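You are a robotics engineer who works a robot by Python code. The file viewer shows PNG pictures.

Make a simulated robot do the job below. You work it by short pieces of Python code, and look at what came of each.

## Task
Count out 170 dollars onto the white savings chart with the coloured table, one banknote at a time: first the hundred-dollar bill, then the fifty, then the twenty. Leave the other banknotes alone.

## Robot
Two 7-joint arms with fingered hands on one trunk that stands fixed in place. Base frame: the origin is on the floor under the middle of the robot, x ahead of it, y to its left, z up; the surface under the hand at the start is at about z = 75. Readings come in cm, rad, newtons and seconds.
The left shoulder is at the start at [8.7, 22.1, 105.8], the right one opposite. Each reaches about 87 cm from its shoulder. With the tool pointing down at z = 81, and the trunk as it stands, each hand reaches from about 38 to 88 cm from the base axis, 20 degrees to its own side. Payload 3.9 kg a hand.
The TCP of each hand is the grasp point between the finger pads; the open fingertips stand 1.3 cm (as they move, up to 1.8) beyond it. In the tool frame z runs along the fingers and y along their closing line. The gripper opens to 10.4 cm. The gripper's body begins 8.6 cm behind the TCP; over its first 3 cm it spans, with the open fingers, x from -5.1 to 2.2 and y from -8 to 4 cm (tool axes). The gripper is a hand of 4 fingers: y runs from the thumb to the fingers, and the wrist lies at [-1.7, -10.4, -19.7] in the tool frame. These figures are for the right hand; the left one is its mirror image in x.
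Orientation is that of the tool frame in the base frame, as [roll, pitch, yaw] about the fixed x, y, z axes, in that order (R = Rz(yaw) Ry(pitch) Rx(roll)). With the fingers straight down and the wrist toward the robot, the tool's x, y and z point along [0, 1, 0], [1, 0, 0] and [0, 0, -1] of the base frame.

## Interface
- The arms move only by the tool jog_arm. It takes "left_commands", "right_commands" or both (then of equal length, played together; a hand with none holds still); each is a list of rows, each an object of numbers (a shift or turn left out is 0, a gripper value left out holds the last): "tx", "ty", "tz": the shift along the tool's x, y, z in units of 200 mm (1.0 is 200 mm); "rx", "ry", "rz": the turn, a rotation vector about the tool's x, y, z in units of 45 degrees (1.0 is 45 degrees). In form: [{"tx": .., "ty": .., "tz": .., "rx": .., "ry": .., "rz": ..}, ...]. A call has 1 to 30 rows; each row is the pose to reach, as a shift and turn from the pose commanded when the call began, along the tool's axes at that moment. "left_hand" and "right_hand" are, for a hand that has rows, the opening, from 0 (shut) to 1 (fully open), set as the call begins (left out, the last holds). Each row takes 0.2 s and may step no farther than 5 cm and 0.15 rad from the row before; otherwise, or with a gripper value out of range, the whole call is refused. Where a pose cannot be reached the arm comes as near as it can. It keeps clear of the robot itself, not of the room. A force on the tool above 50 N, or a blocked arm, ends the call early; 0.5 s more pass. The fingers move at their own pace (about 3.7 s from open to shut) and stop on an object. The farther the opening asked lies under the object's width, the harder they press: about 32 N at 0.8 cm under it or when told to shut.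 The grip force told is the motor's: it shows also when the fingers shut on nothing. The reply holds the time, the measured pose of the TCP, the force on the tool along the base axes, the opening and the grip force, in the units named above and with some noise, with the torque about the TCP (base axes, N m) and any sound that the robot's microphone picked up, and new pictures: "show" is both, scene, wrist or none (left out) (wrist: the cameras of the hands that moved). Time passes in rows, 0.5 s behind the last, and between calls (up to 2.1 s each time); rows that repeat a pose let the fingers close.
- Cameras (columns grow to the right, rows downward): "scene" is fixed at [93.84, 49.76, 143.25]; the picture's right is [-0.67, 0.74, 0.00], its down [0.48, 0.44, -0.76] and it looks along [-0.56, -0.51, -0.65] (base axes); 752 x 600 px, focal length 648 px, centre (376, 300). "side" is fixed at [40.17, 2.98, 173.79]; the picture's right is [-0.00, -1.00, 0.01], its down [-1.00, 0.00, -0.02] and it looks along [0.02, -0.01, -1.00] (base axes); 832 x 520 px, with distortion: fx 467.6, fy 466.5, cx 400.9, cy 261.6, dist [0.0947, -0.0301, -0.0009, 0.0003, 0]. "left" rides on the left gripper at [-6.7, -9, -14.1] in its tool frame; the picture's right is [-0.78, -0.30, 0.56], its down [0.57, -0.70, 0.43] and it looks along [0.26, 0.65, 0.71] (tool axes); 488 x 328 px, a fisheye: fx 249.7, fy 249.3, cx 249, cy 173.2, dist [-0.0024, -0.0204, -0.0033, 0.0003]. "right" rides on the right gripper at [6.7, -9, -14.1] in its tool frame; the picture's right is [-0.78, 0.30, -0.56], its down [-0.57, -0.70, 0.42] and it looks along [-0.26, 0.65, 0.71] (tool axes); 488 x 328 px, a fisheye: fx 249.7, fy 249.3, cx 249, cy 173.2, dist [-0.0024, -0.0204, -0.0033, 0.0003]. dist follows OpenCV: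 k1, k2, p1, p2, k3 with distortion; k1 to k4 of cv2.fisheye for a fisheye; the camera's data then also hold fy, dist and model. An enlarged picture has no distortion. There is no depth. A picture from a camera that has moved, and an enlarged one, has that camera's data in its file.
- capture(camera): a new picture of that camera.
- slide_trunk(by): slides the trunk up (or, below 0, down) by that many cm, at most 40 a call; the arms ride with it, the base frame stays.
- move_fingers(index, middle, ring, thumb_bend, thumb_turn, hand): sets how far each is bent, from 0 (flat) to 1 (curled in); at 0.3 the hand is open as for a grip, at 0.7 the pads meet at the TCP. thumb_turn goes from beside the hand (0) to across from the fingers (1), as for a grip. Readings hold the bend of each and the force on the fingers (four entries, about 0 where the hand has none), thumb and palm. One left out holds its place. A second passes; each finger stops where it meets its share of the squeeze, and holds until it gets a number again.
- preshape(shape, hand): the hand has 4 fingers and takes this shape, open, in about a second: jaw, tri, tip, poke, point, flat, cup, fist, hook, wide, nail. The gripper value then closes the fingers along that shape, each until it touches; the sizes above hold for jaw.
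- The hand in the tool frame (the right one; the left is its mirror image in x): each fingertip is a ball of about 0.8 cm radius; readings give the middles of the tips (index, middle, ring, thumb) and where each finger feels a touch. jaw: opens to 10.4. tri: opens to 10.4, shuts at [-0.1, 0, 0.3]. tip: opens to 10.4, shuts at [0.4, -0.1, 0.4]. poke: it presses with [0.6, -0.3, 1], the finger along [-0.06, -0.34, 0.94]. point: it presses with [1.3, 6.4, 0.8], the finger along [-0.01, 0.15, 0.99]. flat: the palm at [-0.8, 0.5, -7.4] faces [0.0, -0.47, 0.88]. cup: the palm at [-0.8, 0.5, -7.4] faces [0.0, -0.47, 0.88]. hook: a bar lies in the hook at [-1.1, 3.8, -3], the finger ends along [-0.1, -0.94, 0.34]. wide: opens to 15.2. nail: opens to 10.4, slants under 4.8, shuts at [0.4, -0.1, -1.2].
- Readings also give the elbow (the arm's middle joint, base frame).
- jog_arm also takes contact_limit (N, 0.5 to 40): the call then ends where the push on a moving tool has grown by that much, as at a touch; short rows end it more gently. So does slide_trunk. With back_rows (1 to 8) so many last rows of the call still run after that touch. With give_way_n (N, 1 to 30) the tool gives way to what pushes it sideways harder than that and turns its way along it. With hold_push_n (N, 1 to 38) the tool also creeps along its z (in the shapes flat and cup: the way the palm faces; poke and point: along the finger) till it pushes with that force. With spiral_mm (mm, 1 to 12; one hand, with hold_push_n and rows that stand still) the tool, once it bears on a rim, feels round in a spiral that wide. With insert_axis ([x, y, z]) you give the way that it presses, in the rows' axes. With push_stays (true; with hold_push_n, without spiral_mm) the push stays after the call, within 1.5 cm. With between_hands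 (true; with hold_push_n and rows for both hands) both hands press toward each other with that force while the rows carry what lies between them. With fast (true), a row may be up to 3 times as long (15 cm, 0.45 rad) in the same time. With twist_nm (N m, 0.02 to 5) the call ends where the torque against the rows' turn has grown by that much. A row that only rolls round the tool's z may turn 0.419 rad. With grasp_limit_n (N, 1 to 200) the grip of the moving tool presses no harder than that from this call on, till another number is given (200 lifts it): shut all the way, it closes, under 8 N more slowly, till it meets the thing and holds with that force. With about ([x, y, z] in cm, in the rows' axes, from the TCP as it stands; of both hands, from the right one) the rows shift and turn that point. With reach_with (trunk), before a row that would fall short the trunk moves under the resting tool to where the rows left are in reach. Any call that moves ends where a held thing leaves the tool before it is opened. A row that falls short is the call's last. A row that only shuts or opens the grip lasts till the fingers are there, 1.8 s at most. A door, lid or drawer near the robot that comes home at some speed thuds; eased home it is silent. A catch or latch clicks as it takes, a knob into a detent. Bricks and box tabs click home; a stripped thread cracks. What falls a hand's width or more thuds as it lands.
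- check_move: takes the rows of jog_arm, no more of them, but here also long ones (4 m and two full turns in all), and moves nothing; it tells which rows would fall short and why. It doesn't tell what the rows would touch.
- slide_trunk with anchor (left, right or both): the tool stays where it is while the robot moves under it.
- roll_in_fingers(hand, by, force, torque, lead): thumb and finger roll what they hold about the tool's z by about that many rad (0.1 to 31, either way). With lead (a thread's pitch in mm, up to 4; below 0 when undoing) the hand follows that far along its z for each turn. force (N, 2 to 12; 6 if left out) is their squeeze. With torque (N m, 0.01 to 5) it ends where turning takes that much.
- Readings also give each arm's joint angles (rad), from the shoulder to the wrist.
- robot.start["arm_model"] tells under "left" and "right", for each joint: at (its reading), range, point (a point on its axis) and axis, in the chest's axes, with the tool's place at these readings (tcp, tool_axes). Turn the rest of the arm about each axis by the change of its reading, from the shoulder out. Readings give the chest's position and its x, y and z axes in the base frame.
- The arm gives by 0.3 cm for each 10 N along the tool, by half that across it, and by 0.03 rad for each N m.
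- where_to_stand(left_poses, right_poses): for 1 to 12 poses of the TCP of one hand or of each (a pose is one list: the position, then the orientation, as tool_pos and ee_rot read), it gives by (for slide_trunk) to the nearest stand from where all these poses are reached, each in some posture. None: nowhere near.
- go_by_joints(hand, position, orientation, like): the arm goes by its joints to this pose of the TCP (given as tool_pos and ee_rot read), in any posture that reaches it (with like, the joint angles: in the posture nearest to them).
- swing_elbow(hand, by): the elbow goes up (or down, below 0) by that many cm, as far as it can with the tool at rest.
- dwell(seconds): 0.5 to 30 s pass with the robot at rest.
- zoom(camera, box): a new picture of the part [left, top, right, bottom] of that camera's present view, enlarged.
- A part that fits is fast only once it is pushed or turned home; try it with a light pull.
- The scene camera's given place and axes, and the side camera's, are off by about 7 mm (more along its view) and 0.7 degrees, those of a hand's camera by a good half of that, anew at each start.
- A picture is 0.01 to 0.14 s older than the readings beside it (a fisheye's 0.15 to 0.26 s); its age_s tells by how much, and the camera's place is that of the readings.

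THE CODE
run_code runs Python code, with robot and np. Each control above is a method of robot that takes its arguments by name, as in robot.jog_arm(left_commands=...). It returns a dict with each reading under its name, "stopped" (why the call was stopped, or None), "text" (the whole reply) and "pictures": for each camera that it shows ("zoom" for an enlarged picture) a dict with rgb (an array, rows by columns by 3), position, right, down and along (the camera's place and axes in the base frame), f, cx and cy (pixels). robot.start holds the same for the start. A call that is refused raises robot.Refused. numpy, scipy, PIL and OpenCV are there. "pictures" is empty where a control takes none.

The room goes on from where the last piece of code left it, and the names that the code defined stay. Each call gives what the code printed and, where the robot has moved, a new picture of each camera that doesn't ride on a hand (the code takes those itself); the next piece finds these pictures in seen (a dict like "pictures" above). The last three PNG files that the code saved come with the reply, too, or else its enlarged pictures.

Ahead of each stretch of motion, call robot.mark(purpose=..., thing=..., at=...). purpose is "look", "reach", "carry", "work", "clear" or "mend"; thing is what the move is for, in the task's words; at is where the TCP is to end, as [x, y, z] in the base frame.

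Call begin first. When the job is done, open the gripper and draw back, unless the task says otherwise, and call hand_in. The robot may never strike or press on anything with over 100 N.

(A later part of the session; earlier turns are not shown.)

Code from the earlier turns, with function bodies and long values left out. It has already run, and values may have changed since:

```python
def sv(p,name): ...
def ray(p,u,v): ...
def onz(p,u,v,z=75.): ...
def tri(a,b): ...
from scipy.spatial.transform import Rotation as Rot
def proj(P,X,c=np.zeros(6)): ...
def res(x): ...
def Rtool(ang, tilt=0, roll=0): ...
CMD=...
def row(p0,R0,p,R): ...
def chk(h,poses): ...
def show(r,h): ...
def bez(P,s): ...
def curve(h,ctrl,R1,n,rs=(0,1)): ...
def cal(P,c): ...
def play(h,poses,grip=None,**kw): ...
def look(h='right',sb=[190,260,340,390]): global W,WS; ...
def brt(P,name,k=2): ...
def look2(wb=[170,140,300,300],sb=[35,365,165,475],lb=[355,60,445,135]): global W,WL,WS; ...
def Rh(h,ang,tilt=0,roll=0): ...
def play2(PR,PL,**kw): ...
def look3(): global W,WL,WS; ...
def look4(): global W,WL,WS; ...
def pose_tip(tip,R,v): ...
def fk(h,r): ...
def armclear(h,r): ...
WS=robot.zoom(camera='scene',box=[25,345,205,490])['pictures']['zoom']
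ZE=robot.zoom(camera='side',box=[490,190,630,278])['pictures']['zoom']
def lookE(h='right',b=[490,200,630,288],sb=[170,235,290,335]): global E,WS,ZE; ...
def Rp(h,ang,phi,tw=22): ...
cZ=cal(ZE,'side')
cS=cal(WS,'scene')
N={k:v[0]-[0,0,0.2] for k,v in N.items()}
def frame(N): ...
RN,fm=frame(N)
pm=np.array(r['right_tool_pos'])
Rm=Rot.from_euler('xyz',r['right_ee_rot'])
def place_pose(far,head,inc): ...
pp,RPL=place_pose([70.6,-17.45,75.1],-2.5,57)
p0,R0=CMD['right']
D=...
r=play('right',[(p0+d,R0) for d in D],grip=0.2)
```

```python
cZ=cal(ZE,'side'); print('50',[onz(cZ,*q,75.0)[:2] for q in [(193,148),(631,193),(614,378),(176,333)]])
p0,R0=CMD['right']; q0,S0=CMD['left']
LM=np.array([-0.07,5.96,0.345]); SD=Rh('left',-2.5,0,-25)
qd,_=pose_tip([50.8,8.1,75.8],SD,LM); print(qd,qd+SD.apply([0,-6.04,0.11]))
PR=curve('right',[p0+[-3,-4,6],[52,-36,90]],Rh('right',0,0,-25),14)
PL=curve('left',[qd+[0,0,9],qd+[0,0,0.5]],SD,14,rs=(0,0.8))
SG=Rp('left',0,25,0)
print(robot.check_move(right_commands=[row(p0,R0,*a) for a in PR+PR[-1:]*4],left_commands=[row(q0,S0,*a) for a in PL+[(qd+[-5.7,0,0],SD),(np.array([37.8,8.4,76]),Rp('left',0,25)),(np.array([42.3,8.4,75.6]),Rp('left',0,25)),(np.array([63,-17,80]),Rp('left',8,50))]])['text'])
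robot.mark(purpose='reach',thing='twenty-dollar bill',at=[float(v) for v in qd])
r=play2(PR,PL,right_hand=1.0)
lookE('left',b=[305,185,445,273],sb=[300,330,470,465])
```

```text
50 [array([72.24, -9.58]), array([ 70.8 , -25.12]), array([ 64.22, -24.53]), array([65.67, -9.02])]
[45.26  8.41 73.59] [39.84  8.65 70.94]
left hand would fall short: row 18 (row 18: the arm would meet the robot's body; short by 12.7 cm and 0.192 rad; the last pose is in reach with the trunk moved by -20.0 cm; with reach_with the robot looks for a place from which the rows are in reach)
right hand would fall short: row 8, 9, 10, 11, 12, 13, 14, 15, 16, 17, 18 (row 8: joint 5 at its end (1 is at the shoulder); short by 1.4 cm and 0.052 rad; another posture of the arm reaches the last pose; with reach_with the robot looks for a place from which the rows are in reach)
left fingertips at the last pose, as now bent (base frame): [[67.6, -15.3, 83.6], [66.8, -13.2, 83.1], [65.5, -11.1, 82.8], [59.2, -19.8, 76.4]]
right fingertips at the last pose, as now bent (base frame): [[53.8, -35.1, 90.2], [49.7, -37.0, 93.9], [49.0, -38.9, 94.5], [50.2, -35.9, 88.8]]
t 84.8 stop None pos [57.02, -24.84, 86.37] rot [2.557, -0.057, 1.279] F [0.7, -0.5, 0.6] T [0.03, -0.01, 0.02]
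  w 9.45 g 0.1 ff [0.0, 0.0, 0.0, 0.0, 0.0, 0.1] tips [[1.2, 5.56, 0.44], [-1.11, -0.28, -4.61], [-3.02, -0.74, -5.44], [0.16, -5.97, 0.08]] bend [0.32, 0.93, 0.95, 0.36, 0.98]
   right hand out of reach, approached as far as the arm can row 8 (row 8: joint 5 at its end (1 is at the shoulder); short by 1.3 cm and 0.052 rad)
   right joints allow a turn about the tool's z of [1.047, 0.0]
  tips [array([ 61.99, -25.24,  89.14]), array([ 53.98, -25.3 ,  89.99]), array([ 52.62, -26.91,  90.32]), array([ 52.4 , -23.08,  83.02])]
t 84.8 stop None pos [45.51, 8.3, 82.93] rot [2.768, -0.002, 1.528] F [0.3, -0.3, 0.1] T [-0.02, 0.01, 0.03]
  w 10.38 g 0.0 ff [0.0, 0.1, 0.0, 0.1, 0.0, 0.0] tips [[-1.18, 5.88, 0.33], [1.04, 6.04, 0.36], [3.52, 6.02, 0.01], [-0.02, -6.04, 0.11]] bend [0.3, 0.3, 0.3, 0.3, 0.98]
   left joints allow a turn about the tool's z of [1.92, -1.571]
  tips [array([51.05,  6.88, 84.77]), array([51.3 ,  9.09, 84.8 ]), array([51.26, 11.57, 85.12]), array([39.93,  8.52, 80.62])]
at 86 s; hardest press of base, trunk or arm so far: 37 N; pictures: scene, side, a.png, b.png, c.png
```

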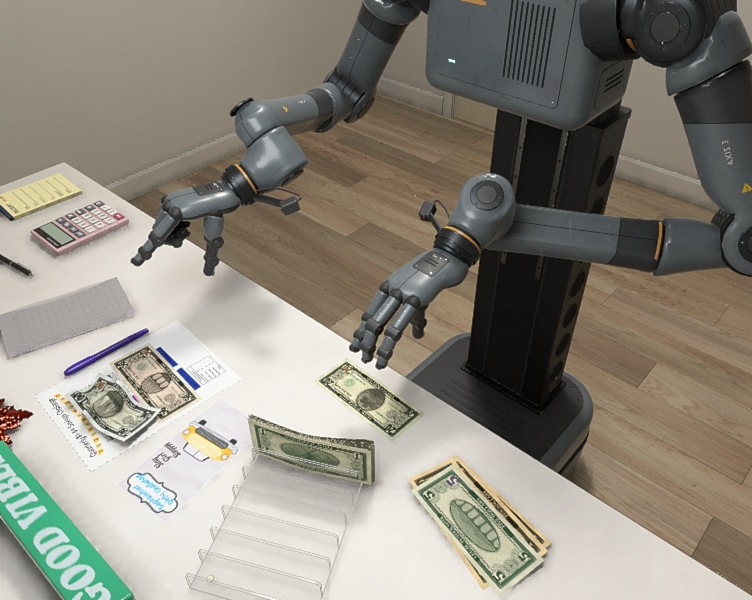

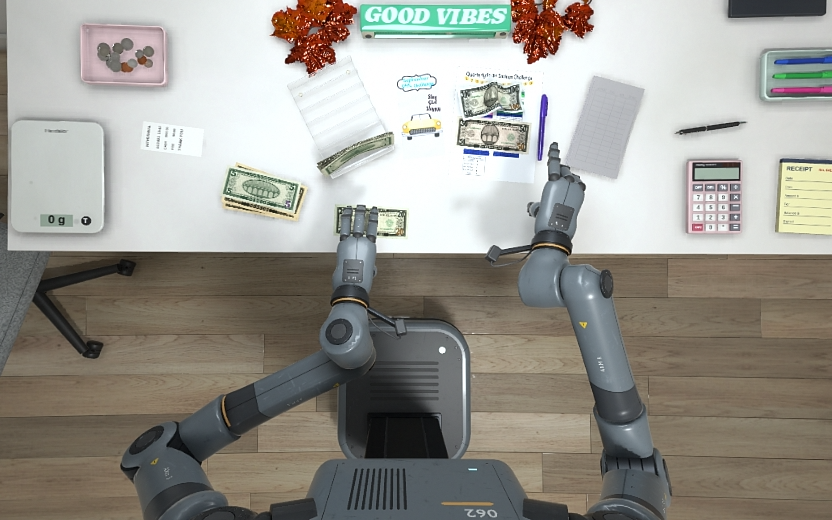

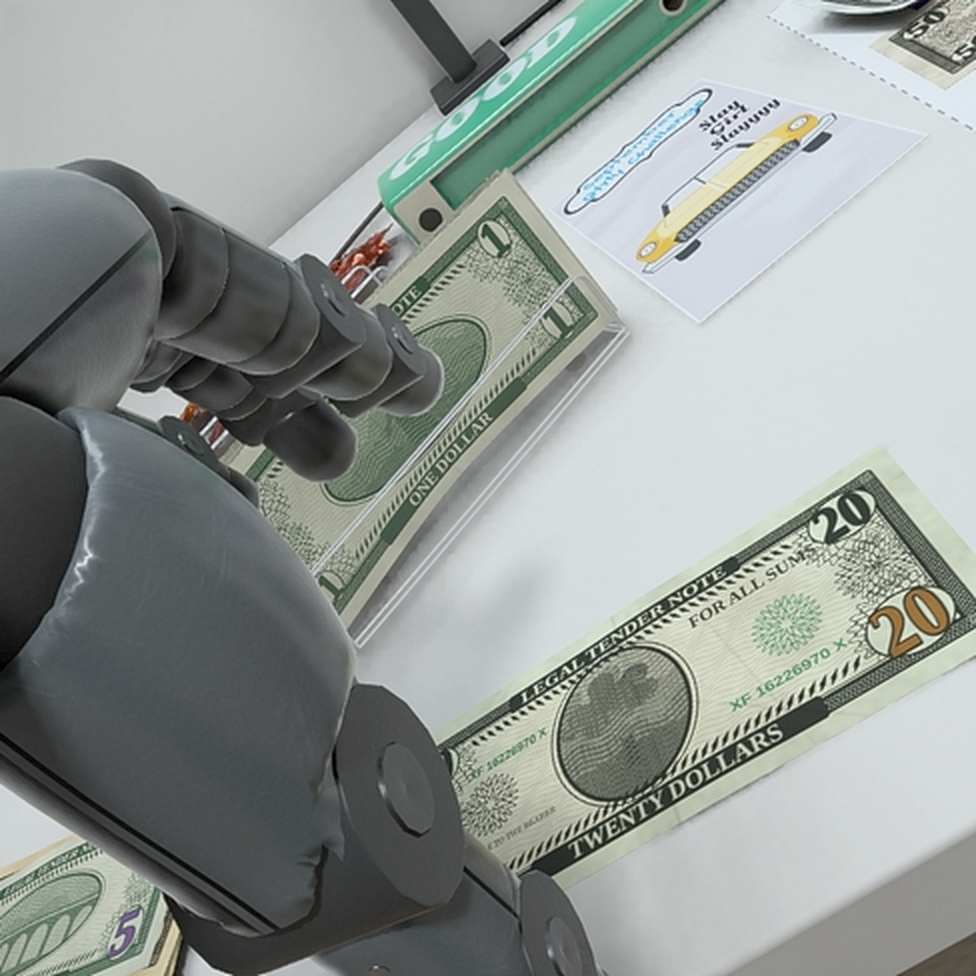

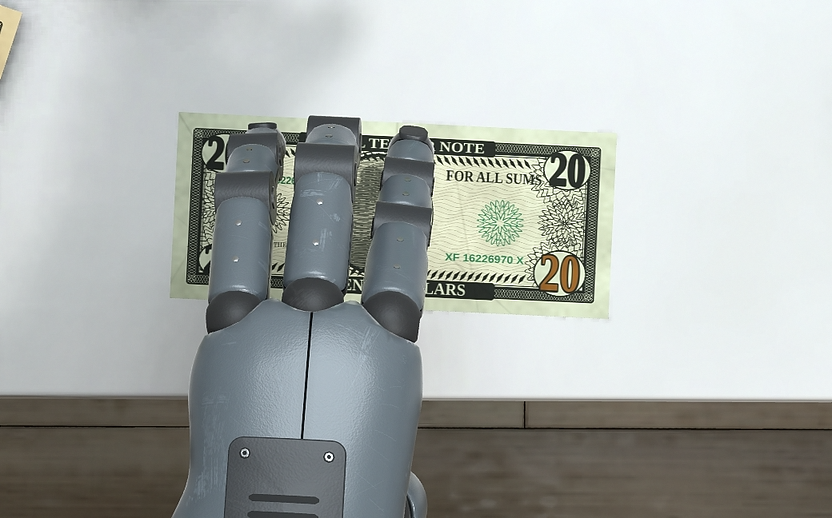

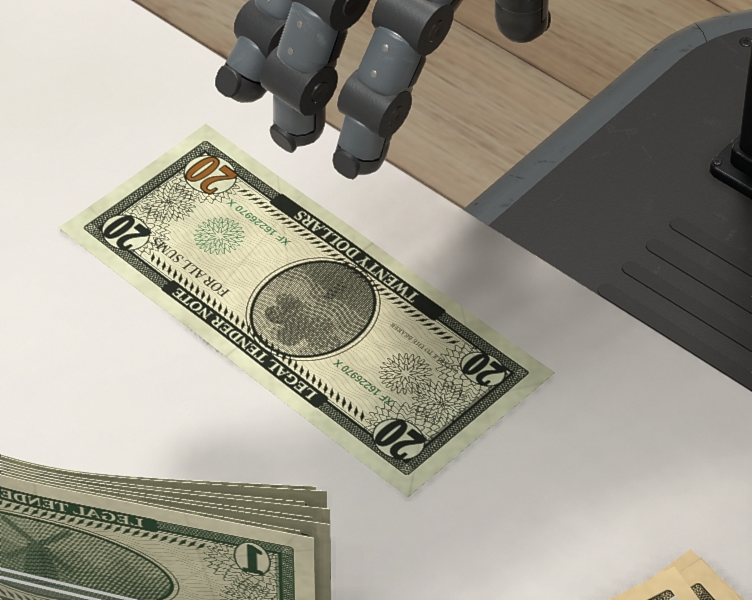

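```python
for h in('left','right'): CMD[h]=(np.array(r[h+'_tool_pos'],float),Rot.from_euler('xyz',r[h+'_ee_rot']))
print(r['right_joint angles'],r['left_joint angles']); print(r['text'][-600:])
p0,R0=CMD['right']; q0,S0=CMD['left']
PL=curve('left',[qd+[0,0,0.5]],SD,9,rs=(0,0.8))
for tgt,Rt in [([52,-46,88],Rp('right',-15,48)),([52,-46,88],Rp('right',-25,50,15)),([52,-46,88],Rp('right',-10,45,28))]:
    PR=curve('right',[tgt],Rt,9)
    print(tgt,robot.check_move(right_commands=[row(p0,R0,*a) for a in PR+PR[-1:]*5],left_commands=[row(q0,S0,*a) for a in PL+[(qd+[-5.7,0,0],SD),(np.array([37.8,8.4,76]),Rp('left',0,25)),(np.array([42.3,8.4,75.6]),Rp('left',0,25)),(np.array([50,-8,83]),Rp('left',0,45)),(np.array([63,-17,80]),Rp('left',12,50))]])['text'])
```

```text
[-0.117, 0.531, -0.154, 2.129, 2.857, 0.902, -2.255] [0.037, 0.721, -1.004, 2.175, -0.574, -1.15, 1.312]
-5.97, 0.08]]
right_joint angles: [-0.117, 0.531, -0.154, 2.129, 2.857, 0.902, -2.255]
right_elbow: [6.55, -36.6, 93.52]
right hand out of reach, approached as far as the arm can: row 8 (row 8: joint 5 at its end (1 is at the shoulder); short by 1.3 cm and 0.052 rad)
left joints allow a turn about the tool's z of: [1.92, -1.571]
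right joints allow a turn about the tool's z of: [1.047, 0.0]
trunk travel left (down, up): [-64.2, 29.8]
chest position: [0.04, 0.05, 118.93]
chest axes: [[1.0, 0.0, -0.0003], [0.0, 1.0, -0.0002], [0.0003, 0.0002, 1.0]]
hardest press of base, trunk or arm so far: 37 N
[52, -46, 88] left hand would fall short: row 14 (row 14: the arm would meet the robot's body; short by 4.0 cm and 0.052 rad; the last pose is in reach with the trunk moved by -25.0 cm; with reach_with the robot looks for a place from which the rows are in reach)
left fingertips at the last pose, as now bent (base frame): [[67.3, -14.9, 83.7], [66.3, -12.9, 83.1], [64.9, -10.9, 82.8], [59.3, -20.0, 76.4]]
right fingertips at the last pose, as now bent (base frame): [[56.0, -48.1, 91.4], [48.2, -45.9, 90.9], [46.5, -47.1, 90.8], [48.6, -42.7, 84.2]]
[52, -46, 88] left hand would fall short: row 14 (row 14: the arm would meet the robot's body; short by 4.0 cm and 0.052 rad; the last pose is in reach with the trunk moved by -25.0 cm; with reach_with the robot looks for a place from which the rows are in reach)
left fingertips at the last pose, as now bent (base frame): [[67.3, -14.9, 83.7], [66.3, -12.9, 83.1], [64.9, -10.9, 82.8], [59.3, -20.0, 76.4]]
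right fingertips at the last pose, as now bent (base frame): [[56.0, -48.2, 91.3], [48.5, -45.4, 91.1], [46.6, -46.5, 91.2], [48.6, -42.7, 84.2]]
[52, -46, 88] left hand would fall short: row 14 (row 14: the arm would meet the robot's body; short by 4.0 cm and 0.052 rad; the last pose is in reach with the trunk moved by -25.0 cm; with reach_with the robot looks for a place from which the rows are in reach)
left fingertips at the last pose, as now bent (base frame): [[67.3, -14.9, 83.7], [66.3, -12.9, 83.1], [64.9, -10.9, 82.8], [59.3, -20.0, 76.4]]
right fingertips at the last pose, as now bent (base frame): [[55.8, -48.3, 91.6], [48.1, -46.1, 90.7], [46.4, -47.3, 90.4], [48.8, -42.6, 84.2]]
at 88 s; hardest press of base, trunk or arm so far: 37 N; pictures: scene, side
```

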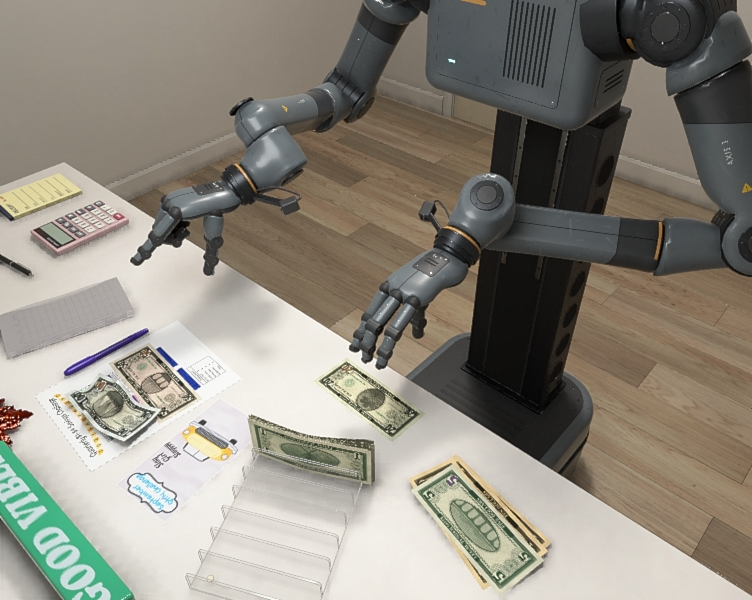

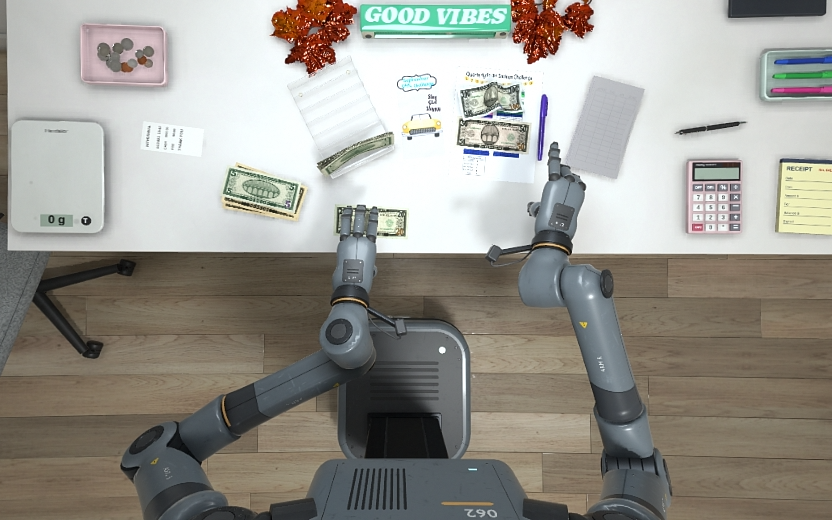

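```python
PR=curve('right',[[52,-46,89]],Rp('right',-15,48),9)
for hp,hd in [(-20,-20),(-20,-8),(-20,0),(-20,5)]:
    print(hp,hd,robot.check_move(right_commands=[row(p0,R0,*a) for a in PR+PR[-1:]*6],left_commands=[row(q0,S0,*a) for a in PL+[(qd+[-5.7,0,0],SD),(np.array([37.8,9.4,76]),Rp('left',hp,25)),(np.array([42.3,8.4,75.6]),Rp('left',hp,25)),(np.array([50,-8,83]),Rp('left',hp,45)),(np.array([63,-17,80]),Rp('left',hd,50)),(np.array([56,-17,81]),Rp('left',hd,50))]])['text'].split('\n')[0])
```

```text
-20 -20 right hand would fall short: row 2, 3, 4 (row 2: joint 5 at its end (1 is at the shoulder); short by 1.5 cm and 0.017 rad; another posture of the arm reaches the last pose; with reach_with the robot looks for a place from which the rows are in reach)
-20 -8 right hand would fall short: row 2, 3, 4 (row 2: joint 5 at its end (1 is at the shoulder); short by 1.5 cm and 0.017 rad; another posture of the arm reaches the last pose; with reach_with the robot looks for a place from which the rows are in reach)
-20 0 right hand would fall short: row 2, 3, 4 (row 2: joint 5 at its end (1 is at the shoulder); short by 1.5 cm and 0.017 rad; another posture of the arm reaches the last pose; with reach_with the robot looks for a place from which the rows are in reach)
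-20 5 left hand would fall short: row 14 (row 14: the arm would meet the robot's body; short by 1.0 cm and 0.035 rad; the last pose is in reach with the trunk moved by -25.0 cm; with reach_with the robot looks for a place from which the rows are in reach)
at 90 s; hardest press of base, trunk or arm so far: 37 N; pictures: scene, side
```

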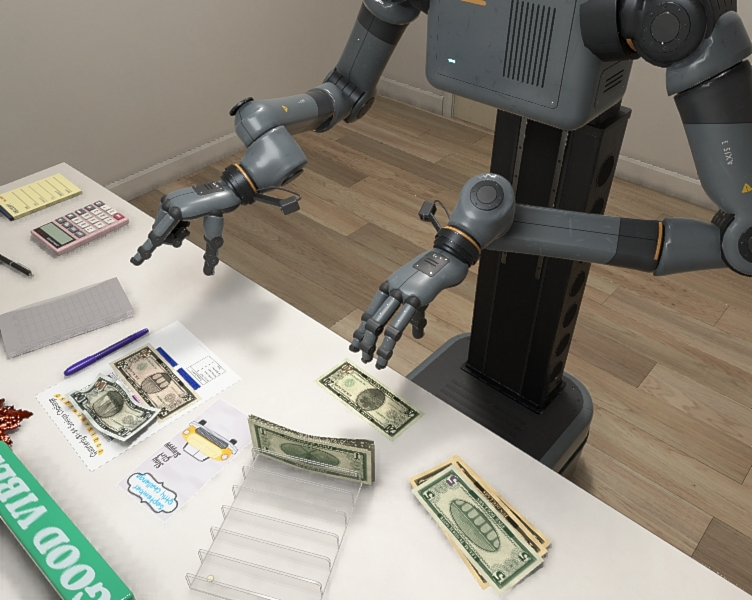

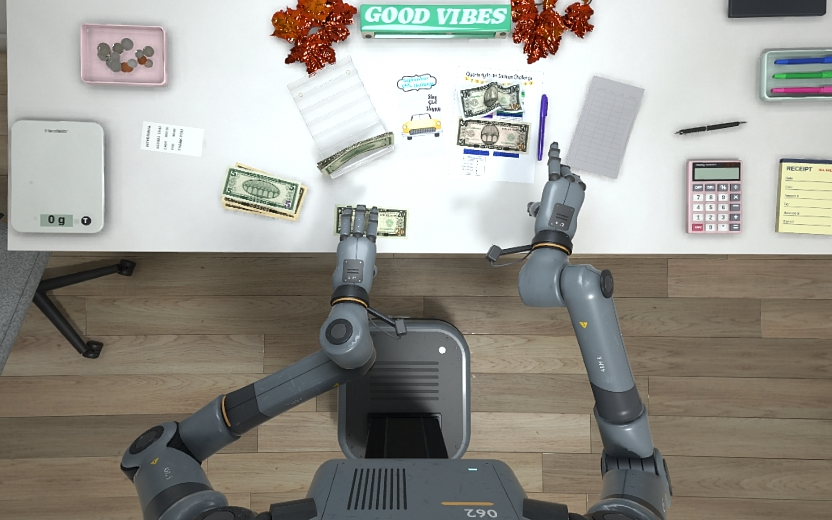

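```python
ok=False
for tgt,Rt in [([52,-46,88],Rp('right',-18,42)),([52,-46,88],Rp('right',-15,48)),([52,-46,88],Rp('right',-10,45,28))]:
    PR=curve('right',[tgt],Rt,9,rs=(0,0.7))
    t=robot.check_move(right_commands=[row(p0,R0,*a) for a in PR],left_commands=[row(q0,S0,*a) for a in PL])['text']; print(t.split('\n')[0])
    if t.startswith('every row'): ok=True; break
if ok:
    robot.mark(purpose='reach',thing='twenty-dollar bill',at=[float(v) for v in qd])
    r=play2(PR,PL)
    r=play('left',[(qd+[0,0,0.1],SD)]*4,hold_push_n=3.5)
    lookE('left',b=[305,185,445,273],sb=[300,330,470,465])
```

```text
every row is in reach
t 94.5 stop None pos [51.91, -45.93, 88.02] rot [2.353, -0.28, 0.99] F [0.0, -0.2, -0.4] T [0.0, 0.02, -0.03]
  w 9.45 g 0.0 ff [0.0, 0.1, 0.0, 0.0, 0.1, 0.0] tips [[1.2, 5.56, 0.44], [-1.11, -0.28, -4.61], [-3.02, -0.74, -5.44], [0.16, -5.97, 0.08]] bend [0.32, 0.93, 0.95, 0.36, 0.98]
   right joints allow a turn about the tool's z of [1.571, -5.934]
  tips [array([ 55.53, -48.13,  91.84]), array([ 47.96, -45.62,  90.65]), array([ 46.15, -46.72,  90.37]), array([ 49.17, -42.53,  83.94])]
t 94.5 stop None pos [45.0, 8.43, 74.12] rot [2.698, 0.0, 1.53] F [-1.3, 0.6, -0.5] T [0.01, 0.02, 0.0]
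  w 10.38 g 0.1 ff [0.1, 0.0, 0.1, 0.0, 0.0, 0.1] tips [[-1.18, 5.88, 0.33], [1.04, 6.04, 0.36], [3.52, 6.02, 0.01], [-0.02, -6.04, 0.11]] bend [0.3, 0.3, 0.3, 0.3, 0.98]
   left joints allow a turn about the tool's z of [4.363, -1.571]
  tips [array([50.4 ,  7.03, 76.35]), array([50.65,  9.24, 76.39]), array([50.58, 11.73, 76.69]), array([39.6 ,  8.63, 71.43])]
t 95.6 stop None pos [45.19, 8.43, 73.46] rot [2.696, 0.001, 1.531] F [0.4, 1.4, 3.0] T [-0.01, -0.12, 0.01]
  w 10.38 g 0.1 ff [0.0, 0.2, 0.1, 0.0, 0.1, 0.0] tips [[-1.18, 5.88, 0.33], [1.09, 6.1, 0.37], [3.52, 6.02, 0.01], [-0.02, -6.04, 0.11]] bend [0.3, 0.29, 0.3, 0.3, 0.98]
   left_mean force [-0.15, 0.18, 1.44]
   left joints allow a turn about the tool's z of [4.363, -1.571]
  centre of push (tool x,y) -0.017586100679287477 4.699558020807713
  tip z [75.7, 75.75, 76.04, 70.76]
at 96 s; hardest press of base, trunk or arm so far: 37 N; pictures: scene, side, a.png, b.png, c.png
```

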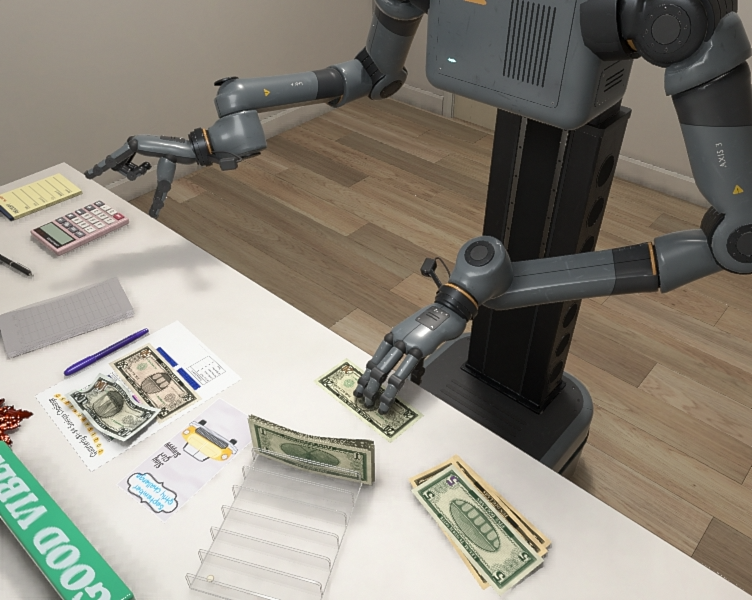

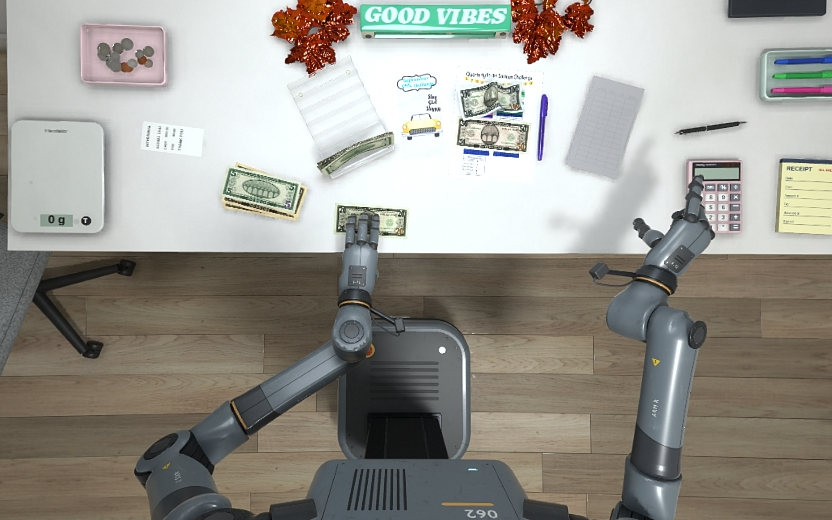

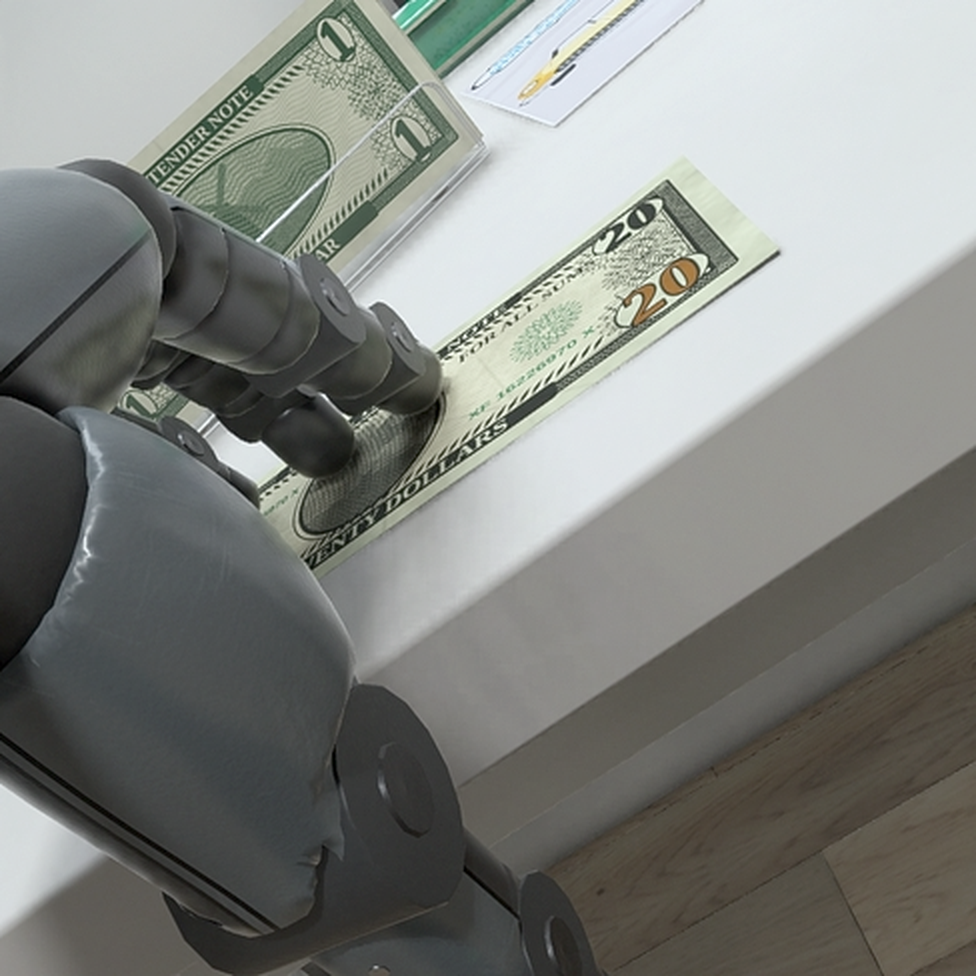

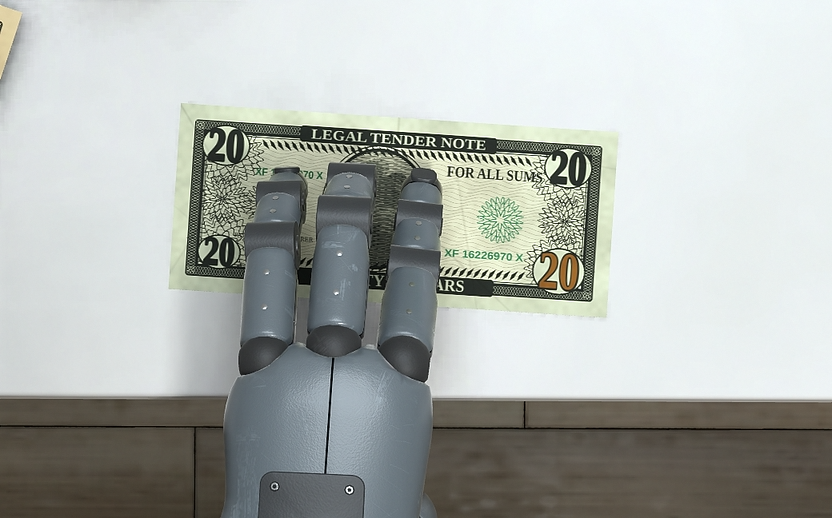

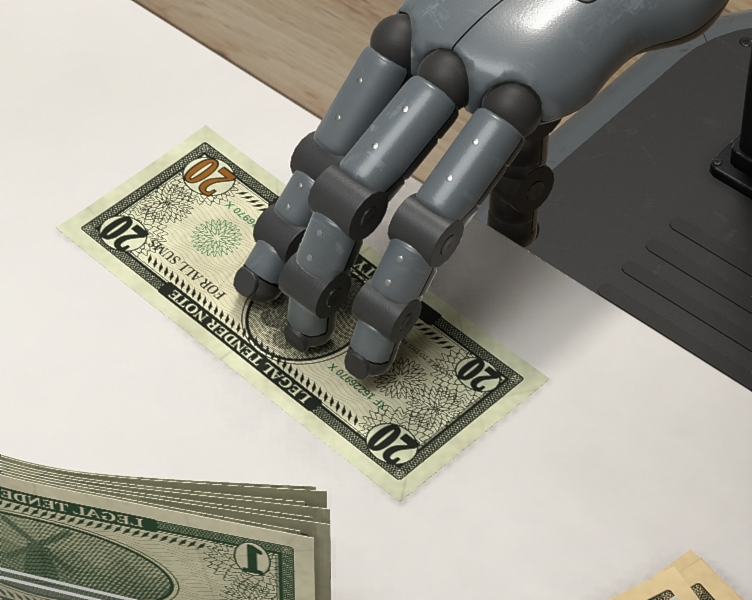

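```python
q0,S0=CMD['left']; t0=q0+S0.apply(LM)
ps=[pose_tip(t0+[-5.85*s,0,0],Rh('left',-2.5+3.2*s,0,-25),LM) for s in (0.05,0.15,0.29,0.44,0.59,0.73,0.86,0.95,1.0)]
robot.mark(purpose='work',thing='twenty-dollar bill',at=[float(v) for v in ps[-1][0]])
r=play('left',ps,hold_push_n=3)
lookE('left',b=[305,200,445,288],sb=[320,320,490,455])
```

```text
t 98.9 stop None pos [39.98, 7.99, 73.26] rot [2.676, 0.007, 1.577] F [3.0, -0.1, 13.3] T [0.0, -0.67, 0.0]
  w 10.38 g 0.1 ff [0.1, 0.7, 0.0, 0.1, 0.0, 0.1] tips [[-1.18, 5.88, 0.33], [1.09, 6.1, 0.37], [3.52, 6.02, 0.01], [-0.02, -6.04, 0.11]] bend [0.29, 0.3, 0.3, 0.29, 0.98]
   left_touch [None, [1.05, 5.78, 1.01], None, None]
   left joints allow a turn about the tool's z of [2.443, -1.396]
  centre of push (tool x,y) -0.0552310723084552 6.358446452178191
  tip z [75.61, 75.66, 75.93, 70.45]
at 100 s; hardest press of base, trunk or arm so far: 37 N; pictures: scene, side, a.png, b.png, c.png
```

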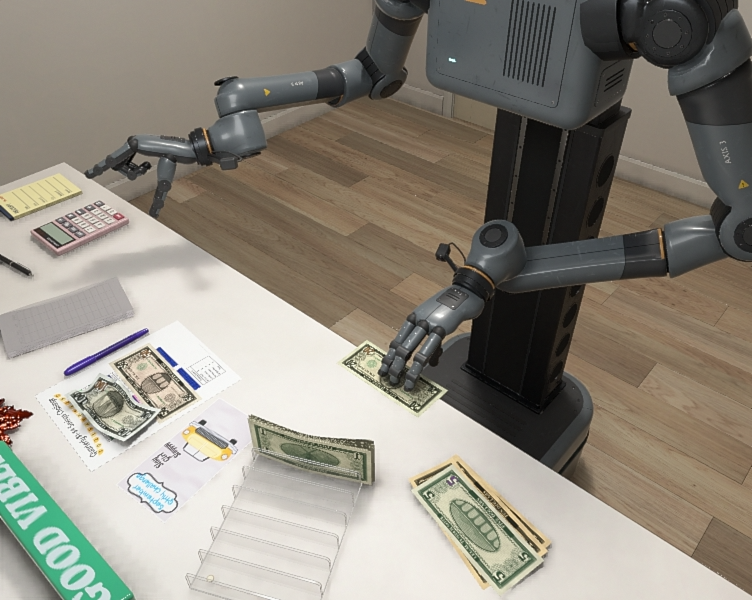

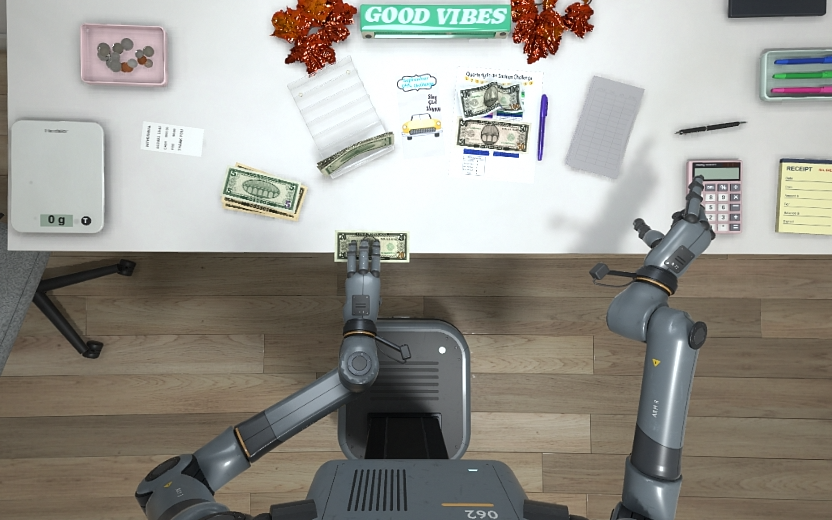

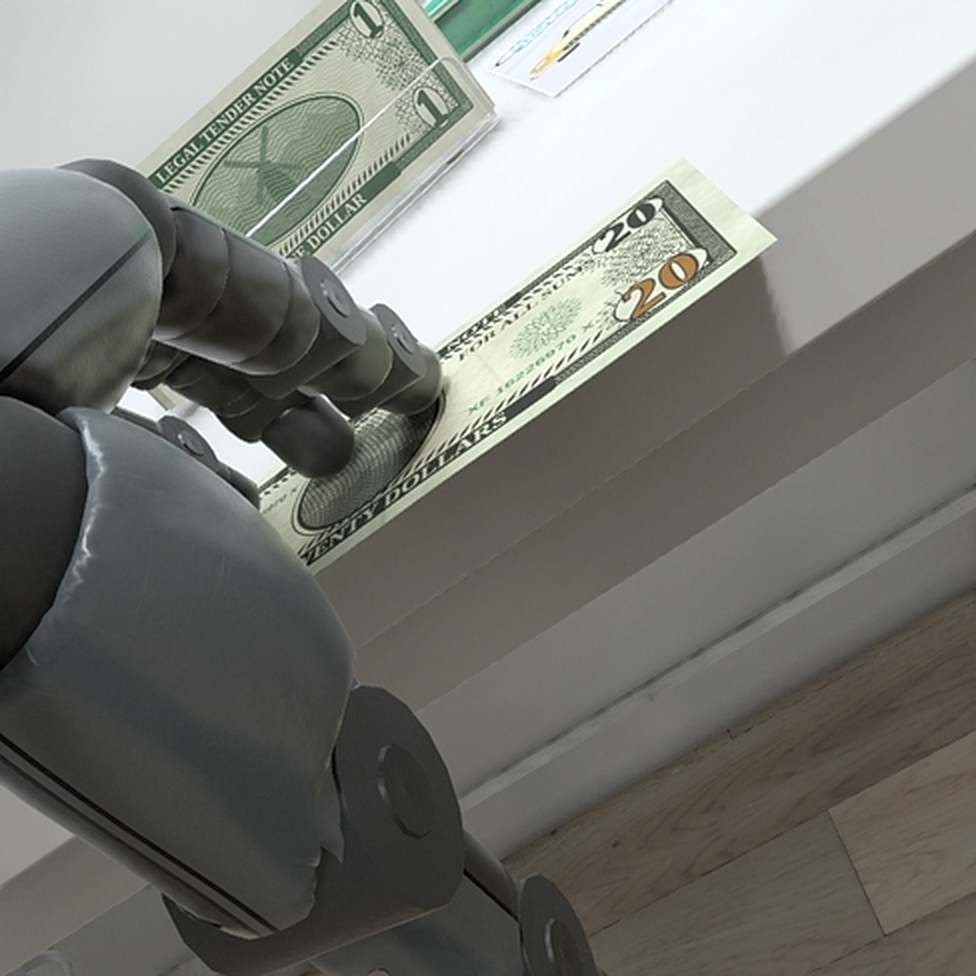

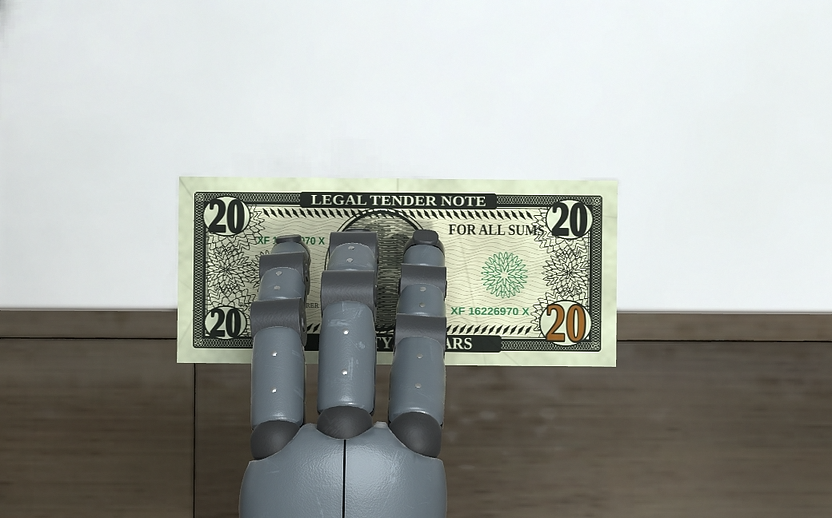

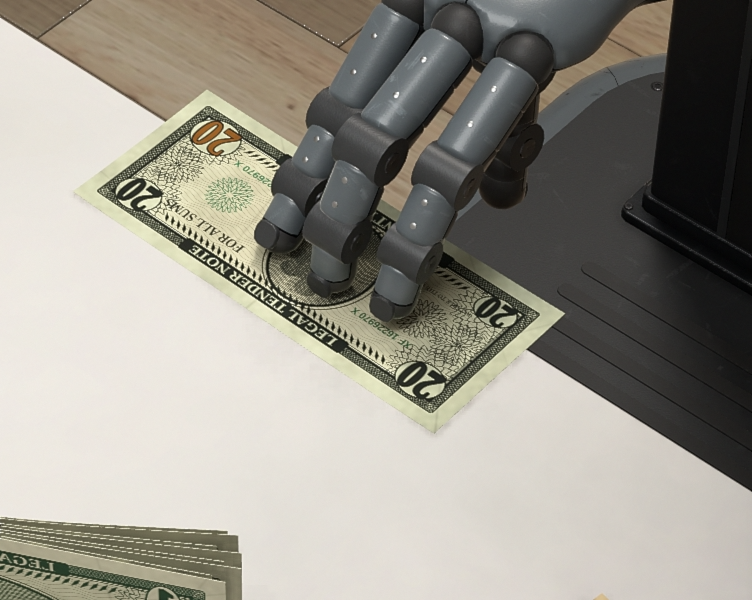

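```python
q0,S0=CMD['left']; print(q0)
r=play('left',[(q0+[-0.05,0,0.2],S0),(q0+[-0.12,0,0.28],S0),(q0+[-0.2,0,0.28],S0)],hold_push_n=3)
lookE('left',b=[305,200,445,288],sb=[320,320,490,455])
```

```text
[39.4   8.1  72.86]
t 103.0 stop None pos [39.53, 8.01, 73.75] rot [2.683, 0.008, 1.579] F [1.9, -0.1, 9.2] T [-0.09, -0.44, 0.0]
  w 9.99 g 0.1 ff [0.4, 0.2, 0.0, 0.0, 0.0, 0.0] tips [[-1.23, 5.3, 0.37], [1.21, 5.59, 0.51], [3.52, 6.02, 0.01], [-0.02, -6.04, 0.11]] bend [0.35, 0.33, 0.3, 0.3, 0.98]
   left joints allow a turn about the tool's z of [2.443, -1.396]
  centre of push (tool x,y) -1.154087185231134 5.929475502385096
  tip z [75.77, 75.76, 76.38, 70.98]
at 104 s; hardest press of base, trunk or arm so far: 37 N; pictures: scene, side, a.png, b.png, c.png
```

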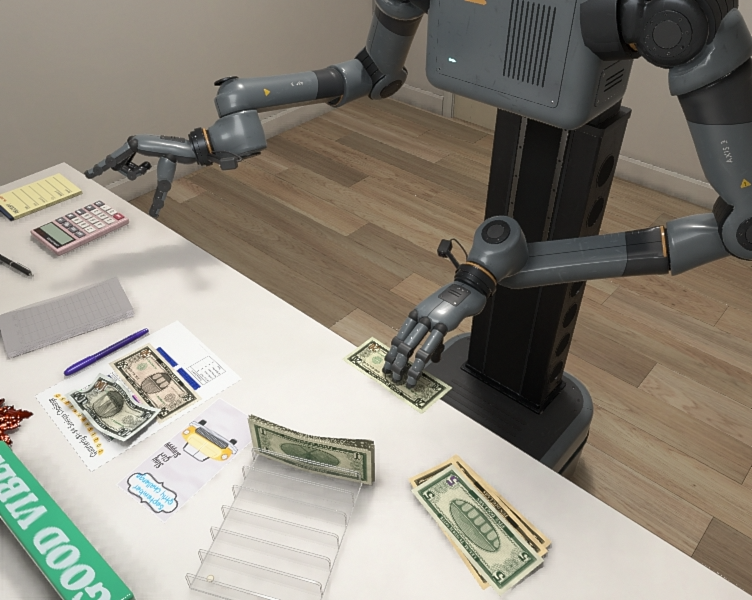

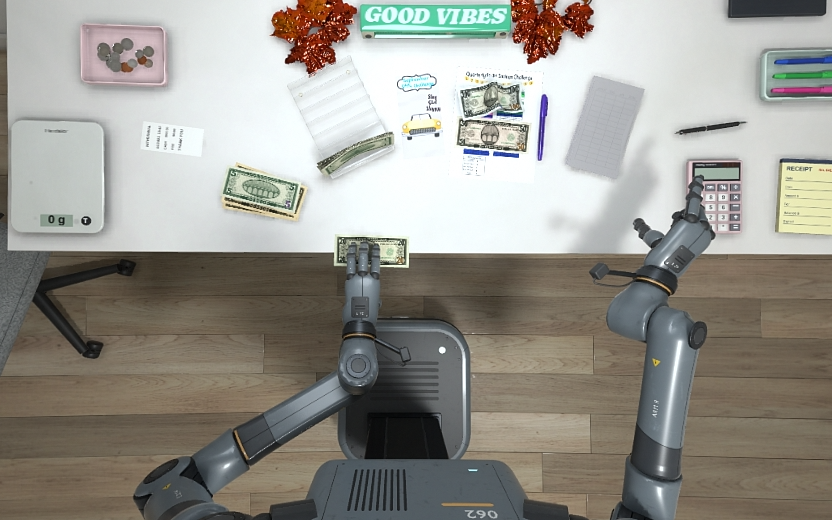

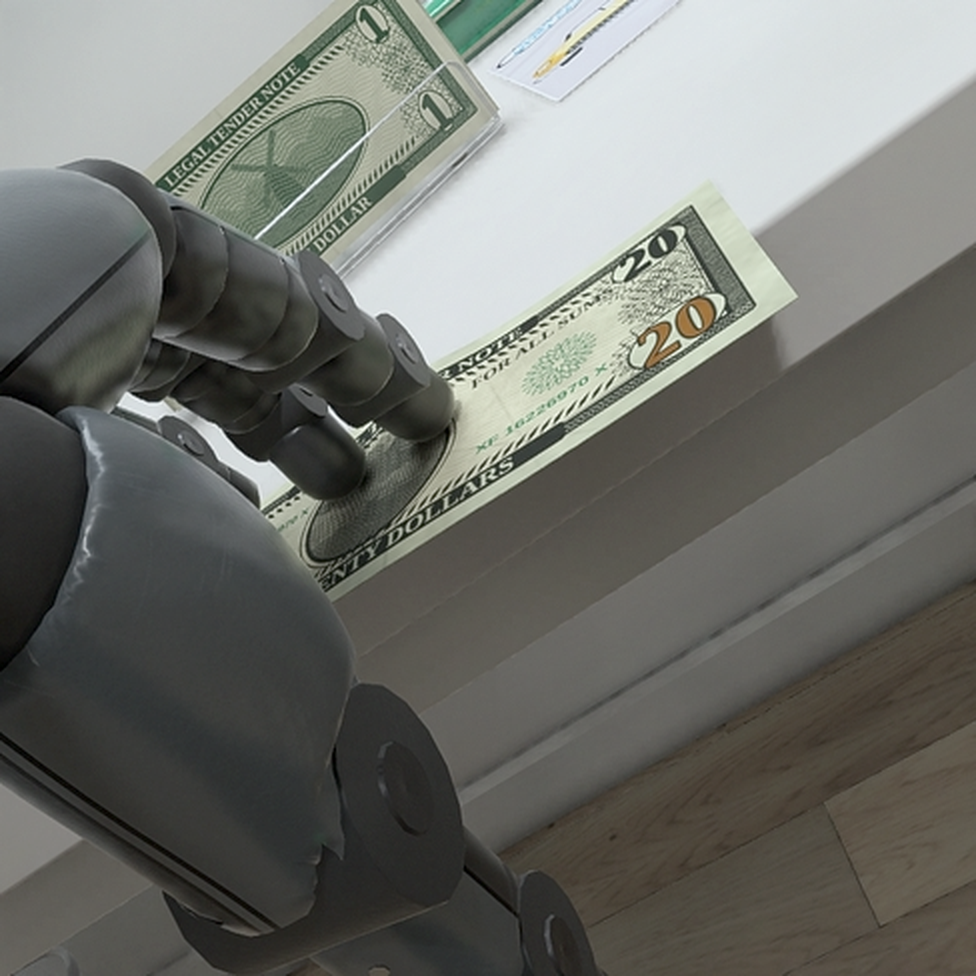

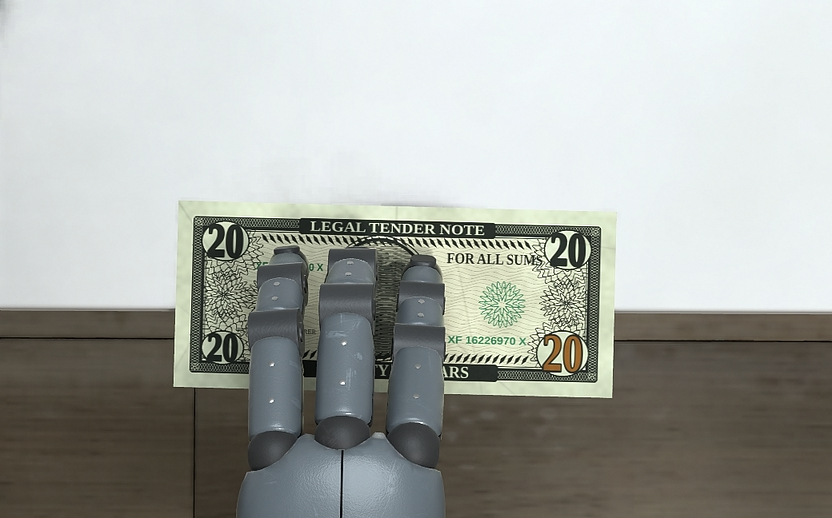

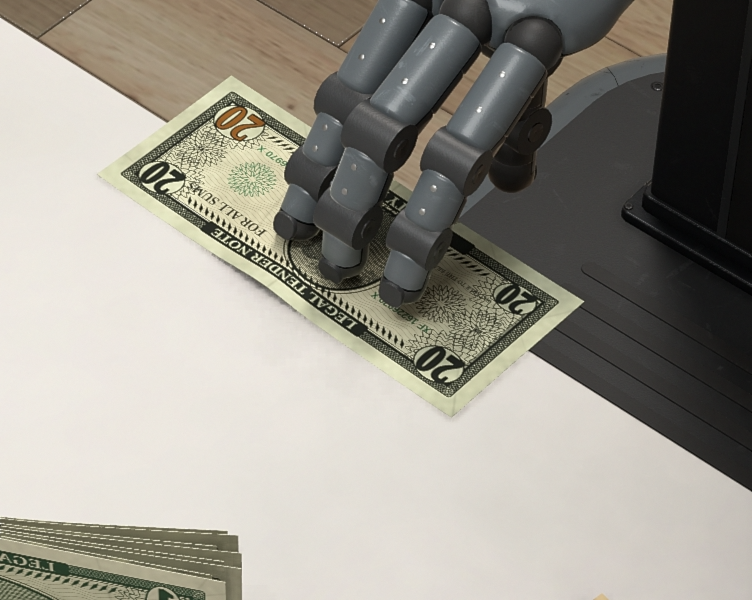

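```python
q0,S0=CMD['left']; print(q0)
SG=Rp('left',-20,25)
pre=[(q0+[0.42,0,0.1],S0),(q0+[0.52,0,0.4],S0),(q0+[0.58,0,1.0],S0)]
CMD['left']=pre[-1]; rest=curve('left',[pre[-1][0]+[0,0,2.0],[37.8,9.8,76.0]],SG,9,rs=(0.05,1)); CMD['left']=(q0,S0)
for p,R in pre+rest: print(p,[(p+R.apply(v)) for v in ([-1.2,5.6,0.35],[3.5,6,0],[0,-6,0.1])])
t=chk('left',pre+rest)['text']
if t.startswith('every row'):
    robot.mark(purpose='reach',thing='twenty-dollar bill',at=[42.3,8.5,75.6])
    r=play('left',pre+rest)
    r=robot.preshape(shape='tip',hand='left'); show(r,'left')
    lookE('left',b=[305,200,445,288],sb=[320,320,490,455])
```

```text
[39.2   8.1  73.47]
[39.62  8.1  73.57] [array([44.86,  6.97, 75.62]), array([45.02, 11.67, 76.11]), array([34.23,  8.04, 70.95])]
[39.72  8.1  73.87] [array([44.96,  6.97, 75.92]), array([45.12, 11.67, 76.41]), array([34.33,  8.04, 71.25])]
[39.78  8.1  74.47] [array([45.02,  6.97, 76.52]), array([45.18, 11.67, 77.01]), array([34.39,  8.04, 71.85])]
[39.77  8.11 74.74] [array([44.98,  6.98, 76.86]), array([45.14, 11.69, 77.31]), array([34.41,  8.03, 72.04])]
[39.73  8.15 75.08] [array([44.77,  7.08, 77.59]), array([44.94, 11.8 , 77.86]), array([34.55,  7.99, 72.04])]
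[39.61  8.25 75.43] [array([44.43,  7.27, 78.4 ]), array([44.62, 12.  , 78.45]), array([34.7 ,  7.97, 71.99])]
[39.42  8.42 75.74] [array([43.93,  7.57, 79.18]), array([44.18, 12.29, 78.98]), array([34.84,  7.98, 71.88])]
[39.14  8.66 75.95] [array([43.3 ,  7.98, 79.84]), array([43.62, 12.68, 79.4 ]), array([34.93,  8.03, 71.72])]
[38.79  8.95 76.07] [array([42.57,  8.47, 80.35]), array([43.  , 13.13, 79.68]), array([34.98,  8.12, 71.51])]
[38.41  9.27 76.09] [array([41.83,  8.98, 80.69]), array([42.36, 13.6 , 79.83]), array([34.98,  8.24, 71.28])]
[38.06  9.57 76.05] [array([41.16,  9.45, 80.88]), array([41.78, 14.03, 79.87]), array([34.95,  8.36, 71.07])]
[37.8  9.8 76. ] [array([40.68,  9.8 , 80.97]), array([41.37, 14.35, 79.85]), array([34.91,  8.46, 70.92])]
left every row is in reach
left fingertips at the last pose, as now bent (base frame): [[40.8, 9.8, 80.5], [41.5, 12.1, 80.2], [41.6, 14.4, 79.5], [35.1, 8.5, 70.6]]
t 108.8 stop None pos [37.89, 9.87, 75.78] rot [2.034, 0.349, 1.392] F [-0.4, 0.2, 0.2] T [-0.02, -0.01, 0.01]
  w 10.09 g 0.2 ff [0.0, 0.0, 0.0, 0.1, 0.0, 0.1] tips [[-1.15, 5.81, 0.27], [1.08, 5.96, 0.49], [3.52, 6.02, 0.01], [-0.02, -6.04, 0.11]] bend [0.31, 0.3, 0.3, 0.3, 0.98]
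   left joints allow a turn about the tool's z of [5.411, -0.524]
  tip z [80.94, 80.22, 79.63, 70.66]
t 109.7 stop None pos [37.89, 9.87, 75.77] rot [2.033, 0.348, 1.388] F [-0.3, 0.0, 0.4] T [0.02, 0.03, -0.01]
  w 9.91 g 0.1 ff [0.1, 0.0, 0.0, 0.0, 0.0, 0.0] tips [[-1.22, 5.78, 0.2], [1.12, -0.29, -4.17], [3.0, -0.81, -4.78], [-0.02, -6.04, 0.11]] bend [0.32, 0.9, 0.92, 0.3, 0.98]
at 111 s; hardest press of base, trunk or arm so far: 37 N; pictures: scene, side, a.png, b.png, c.png
```

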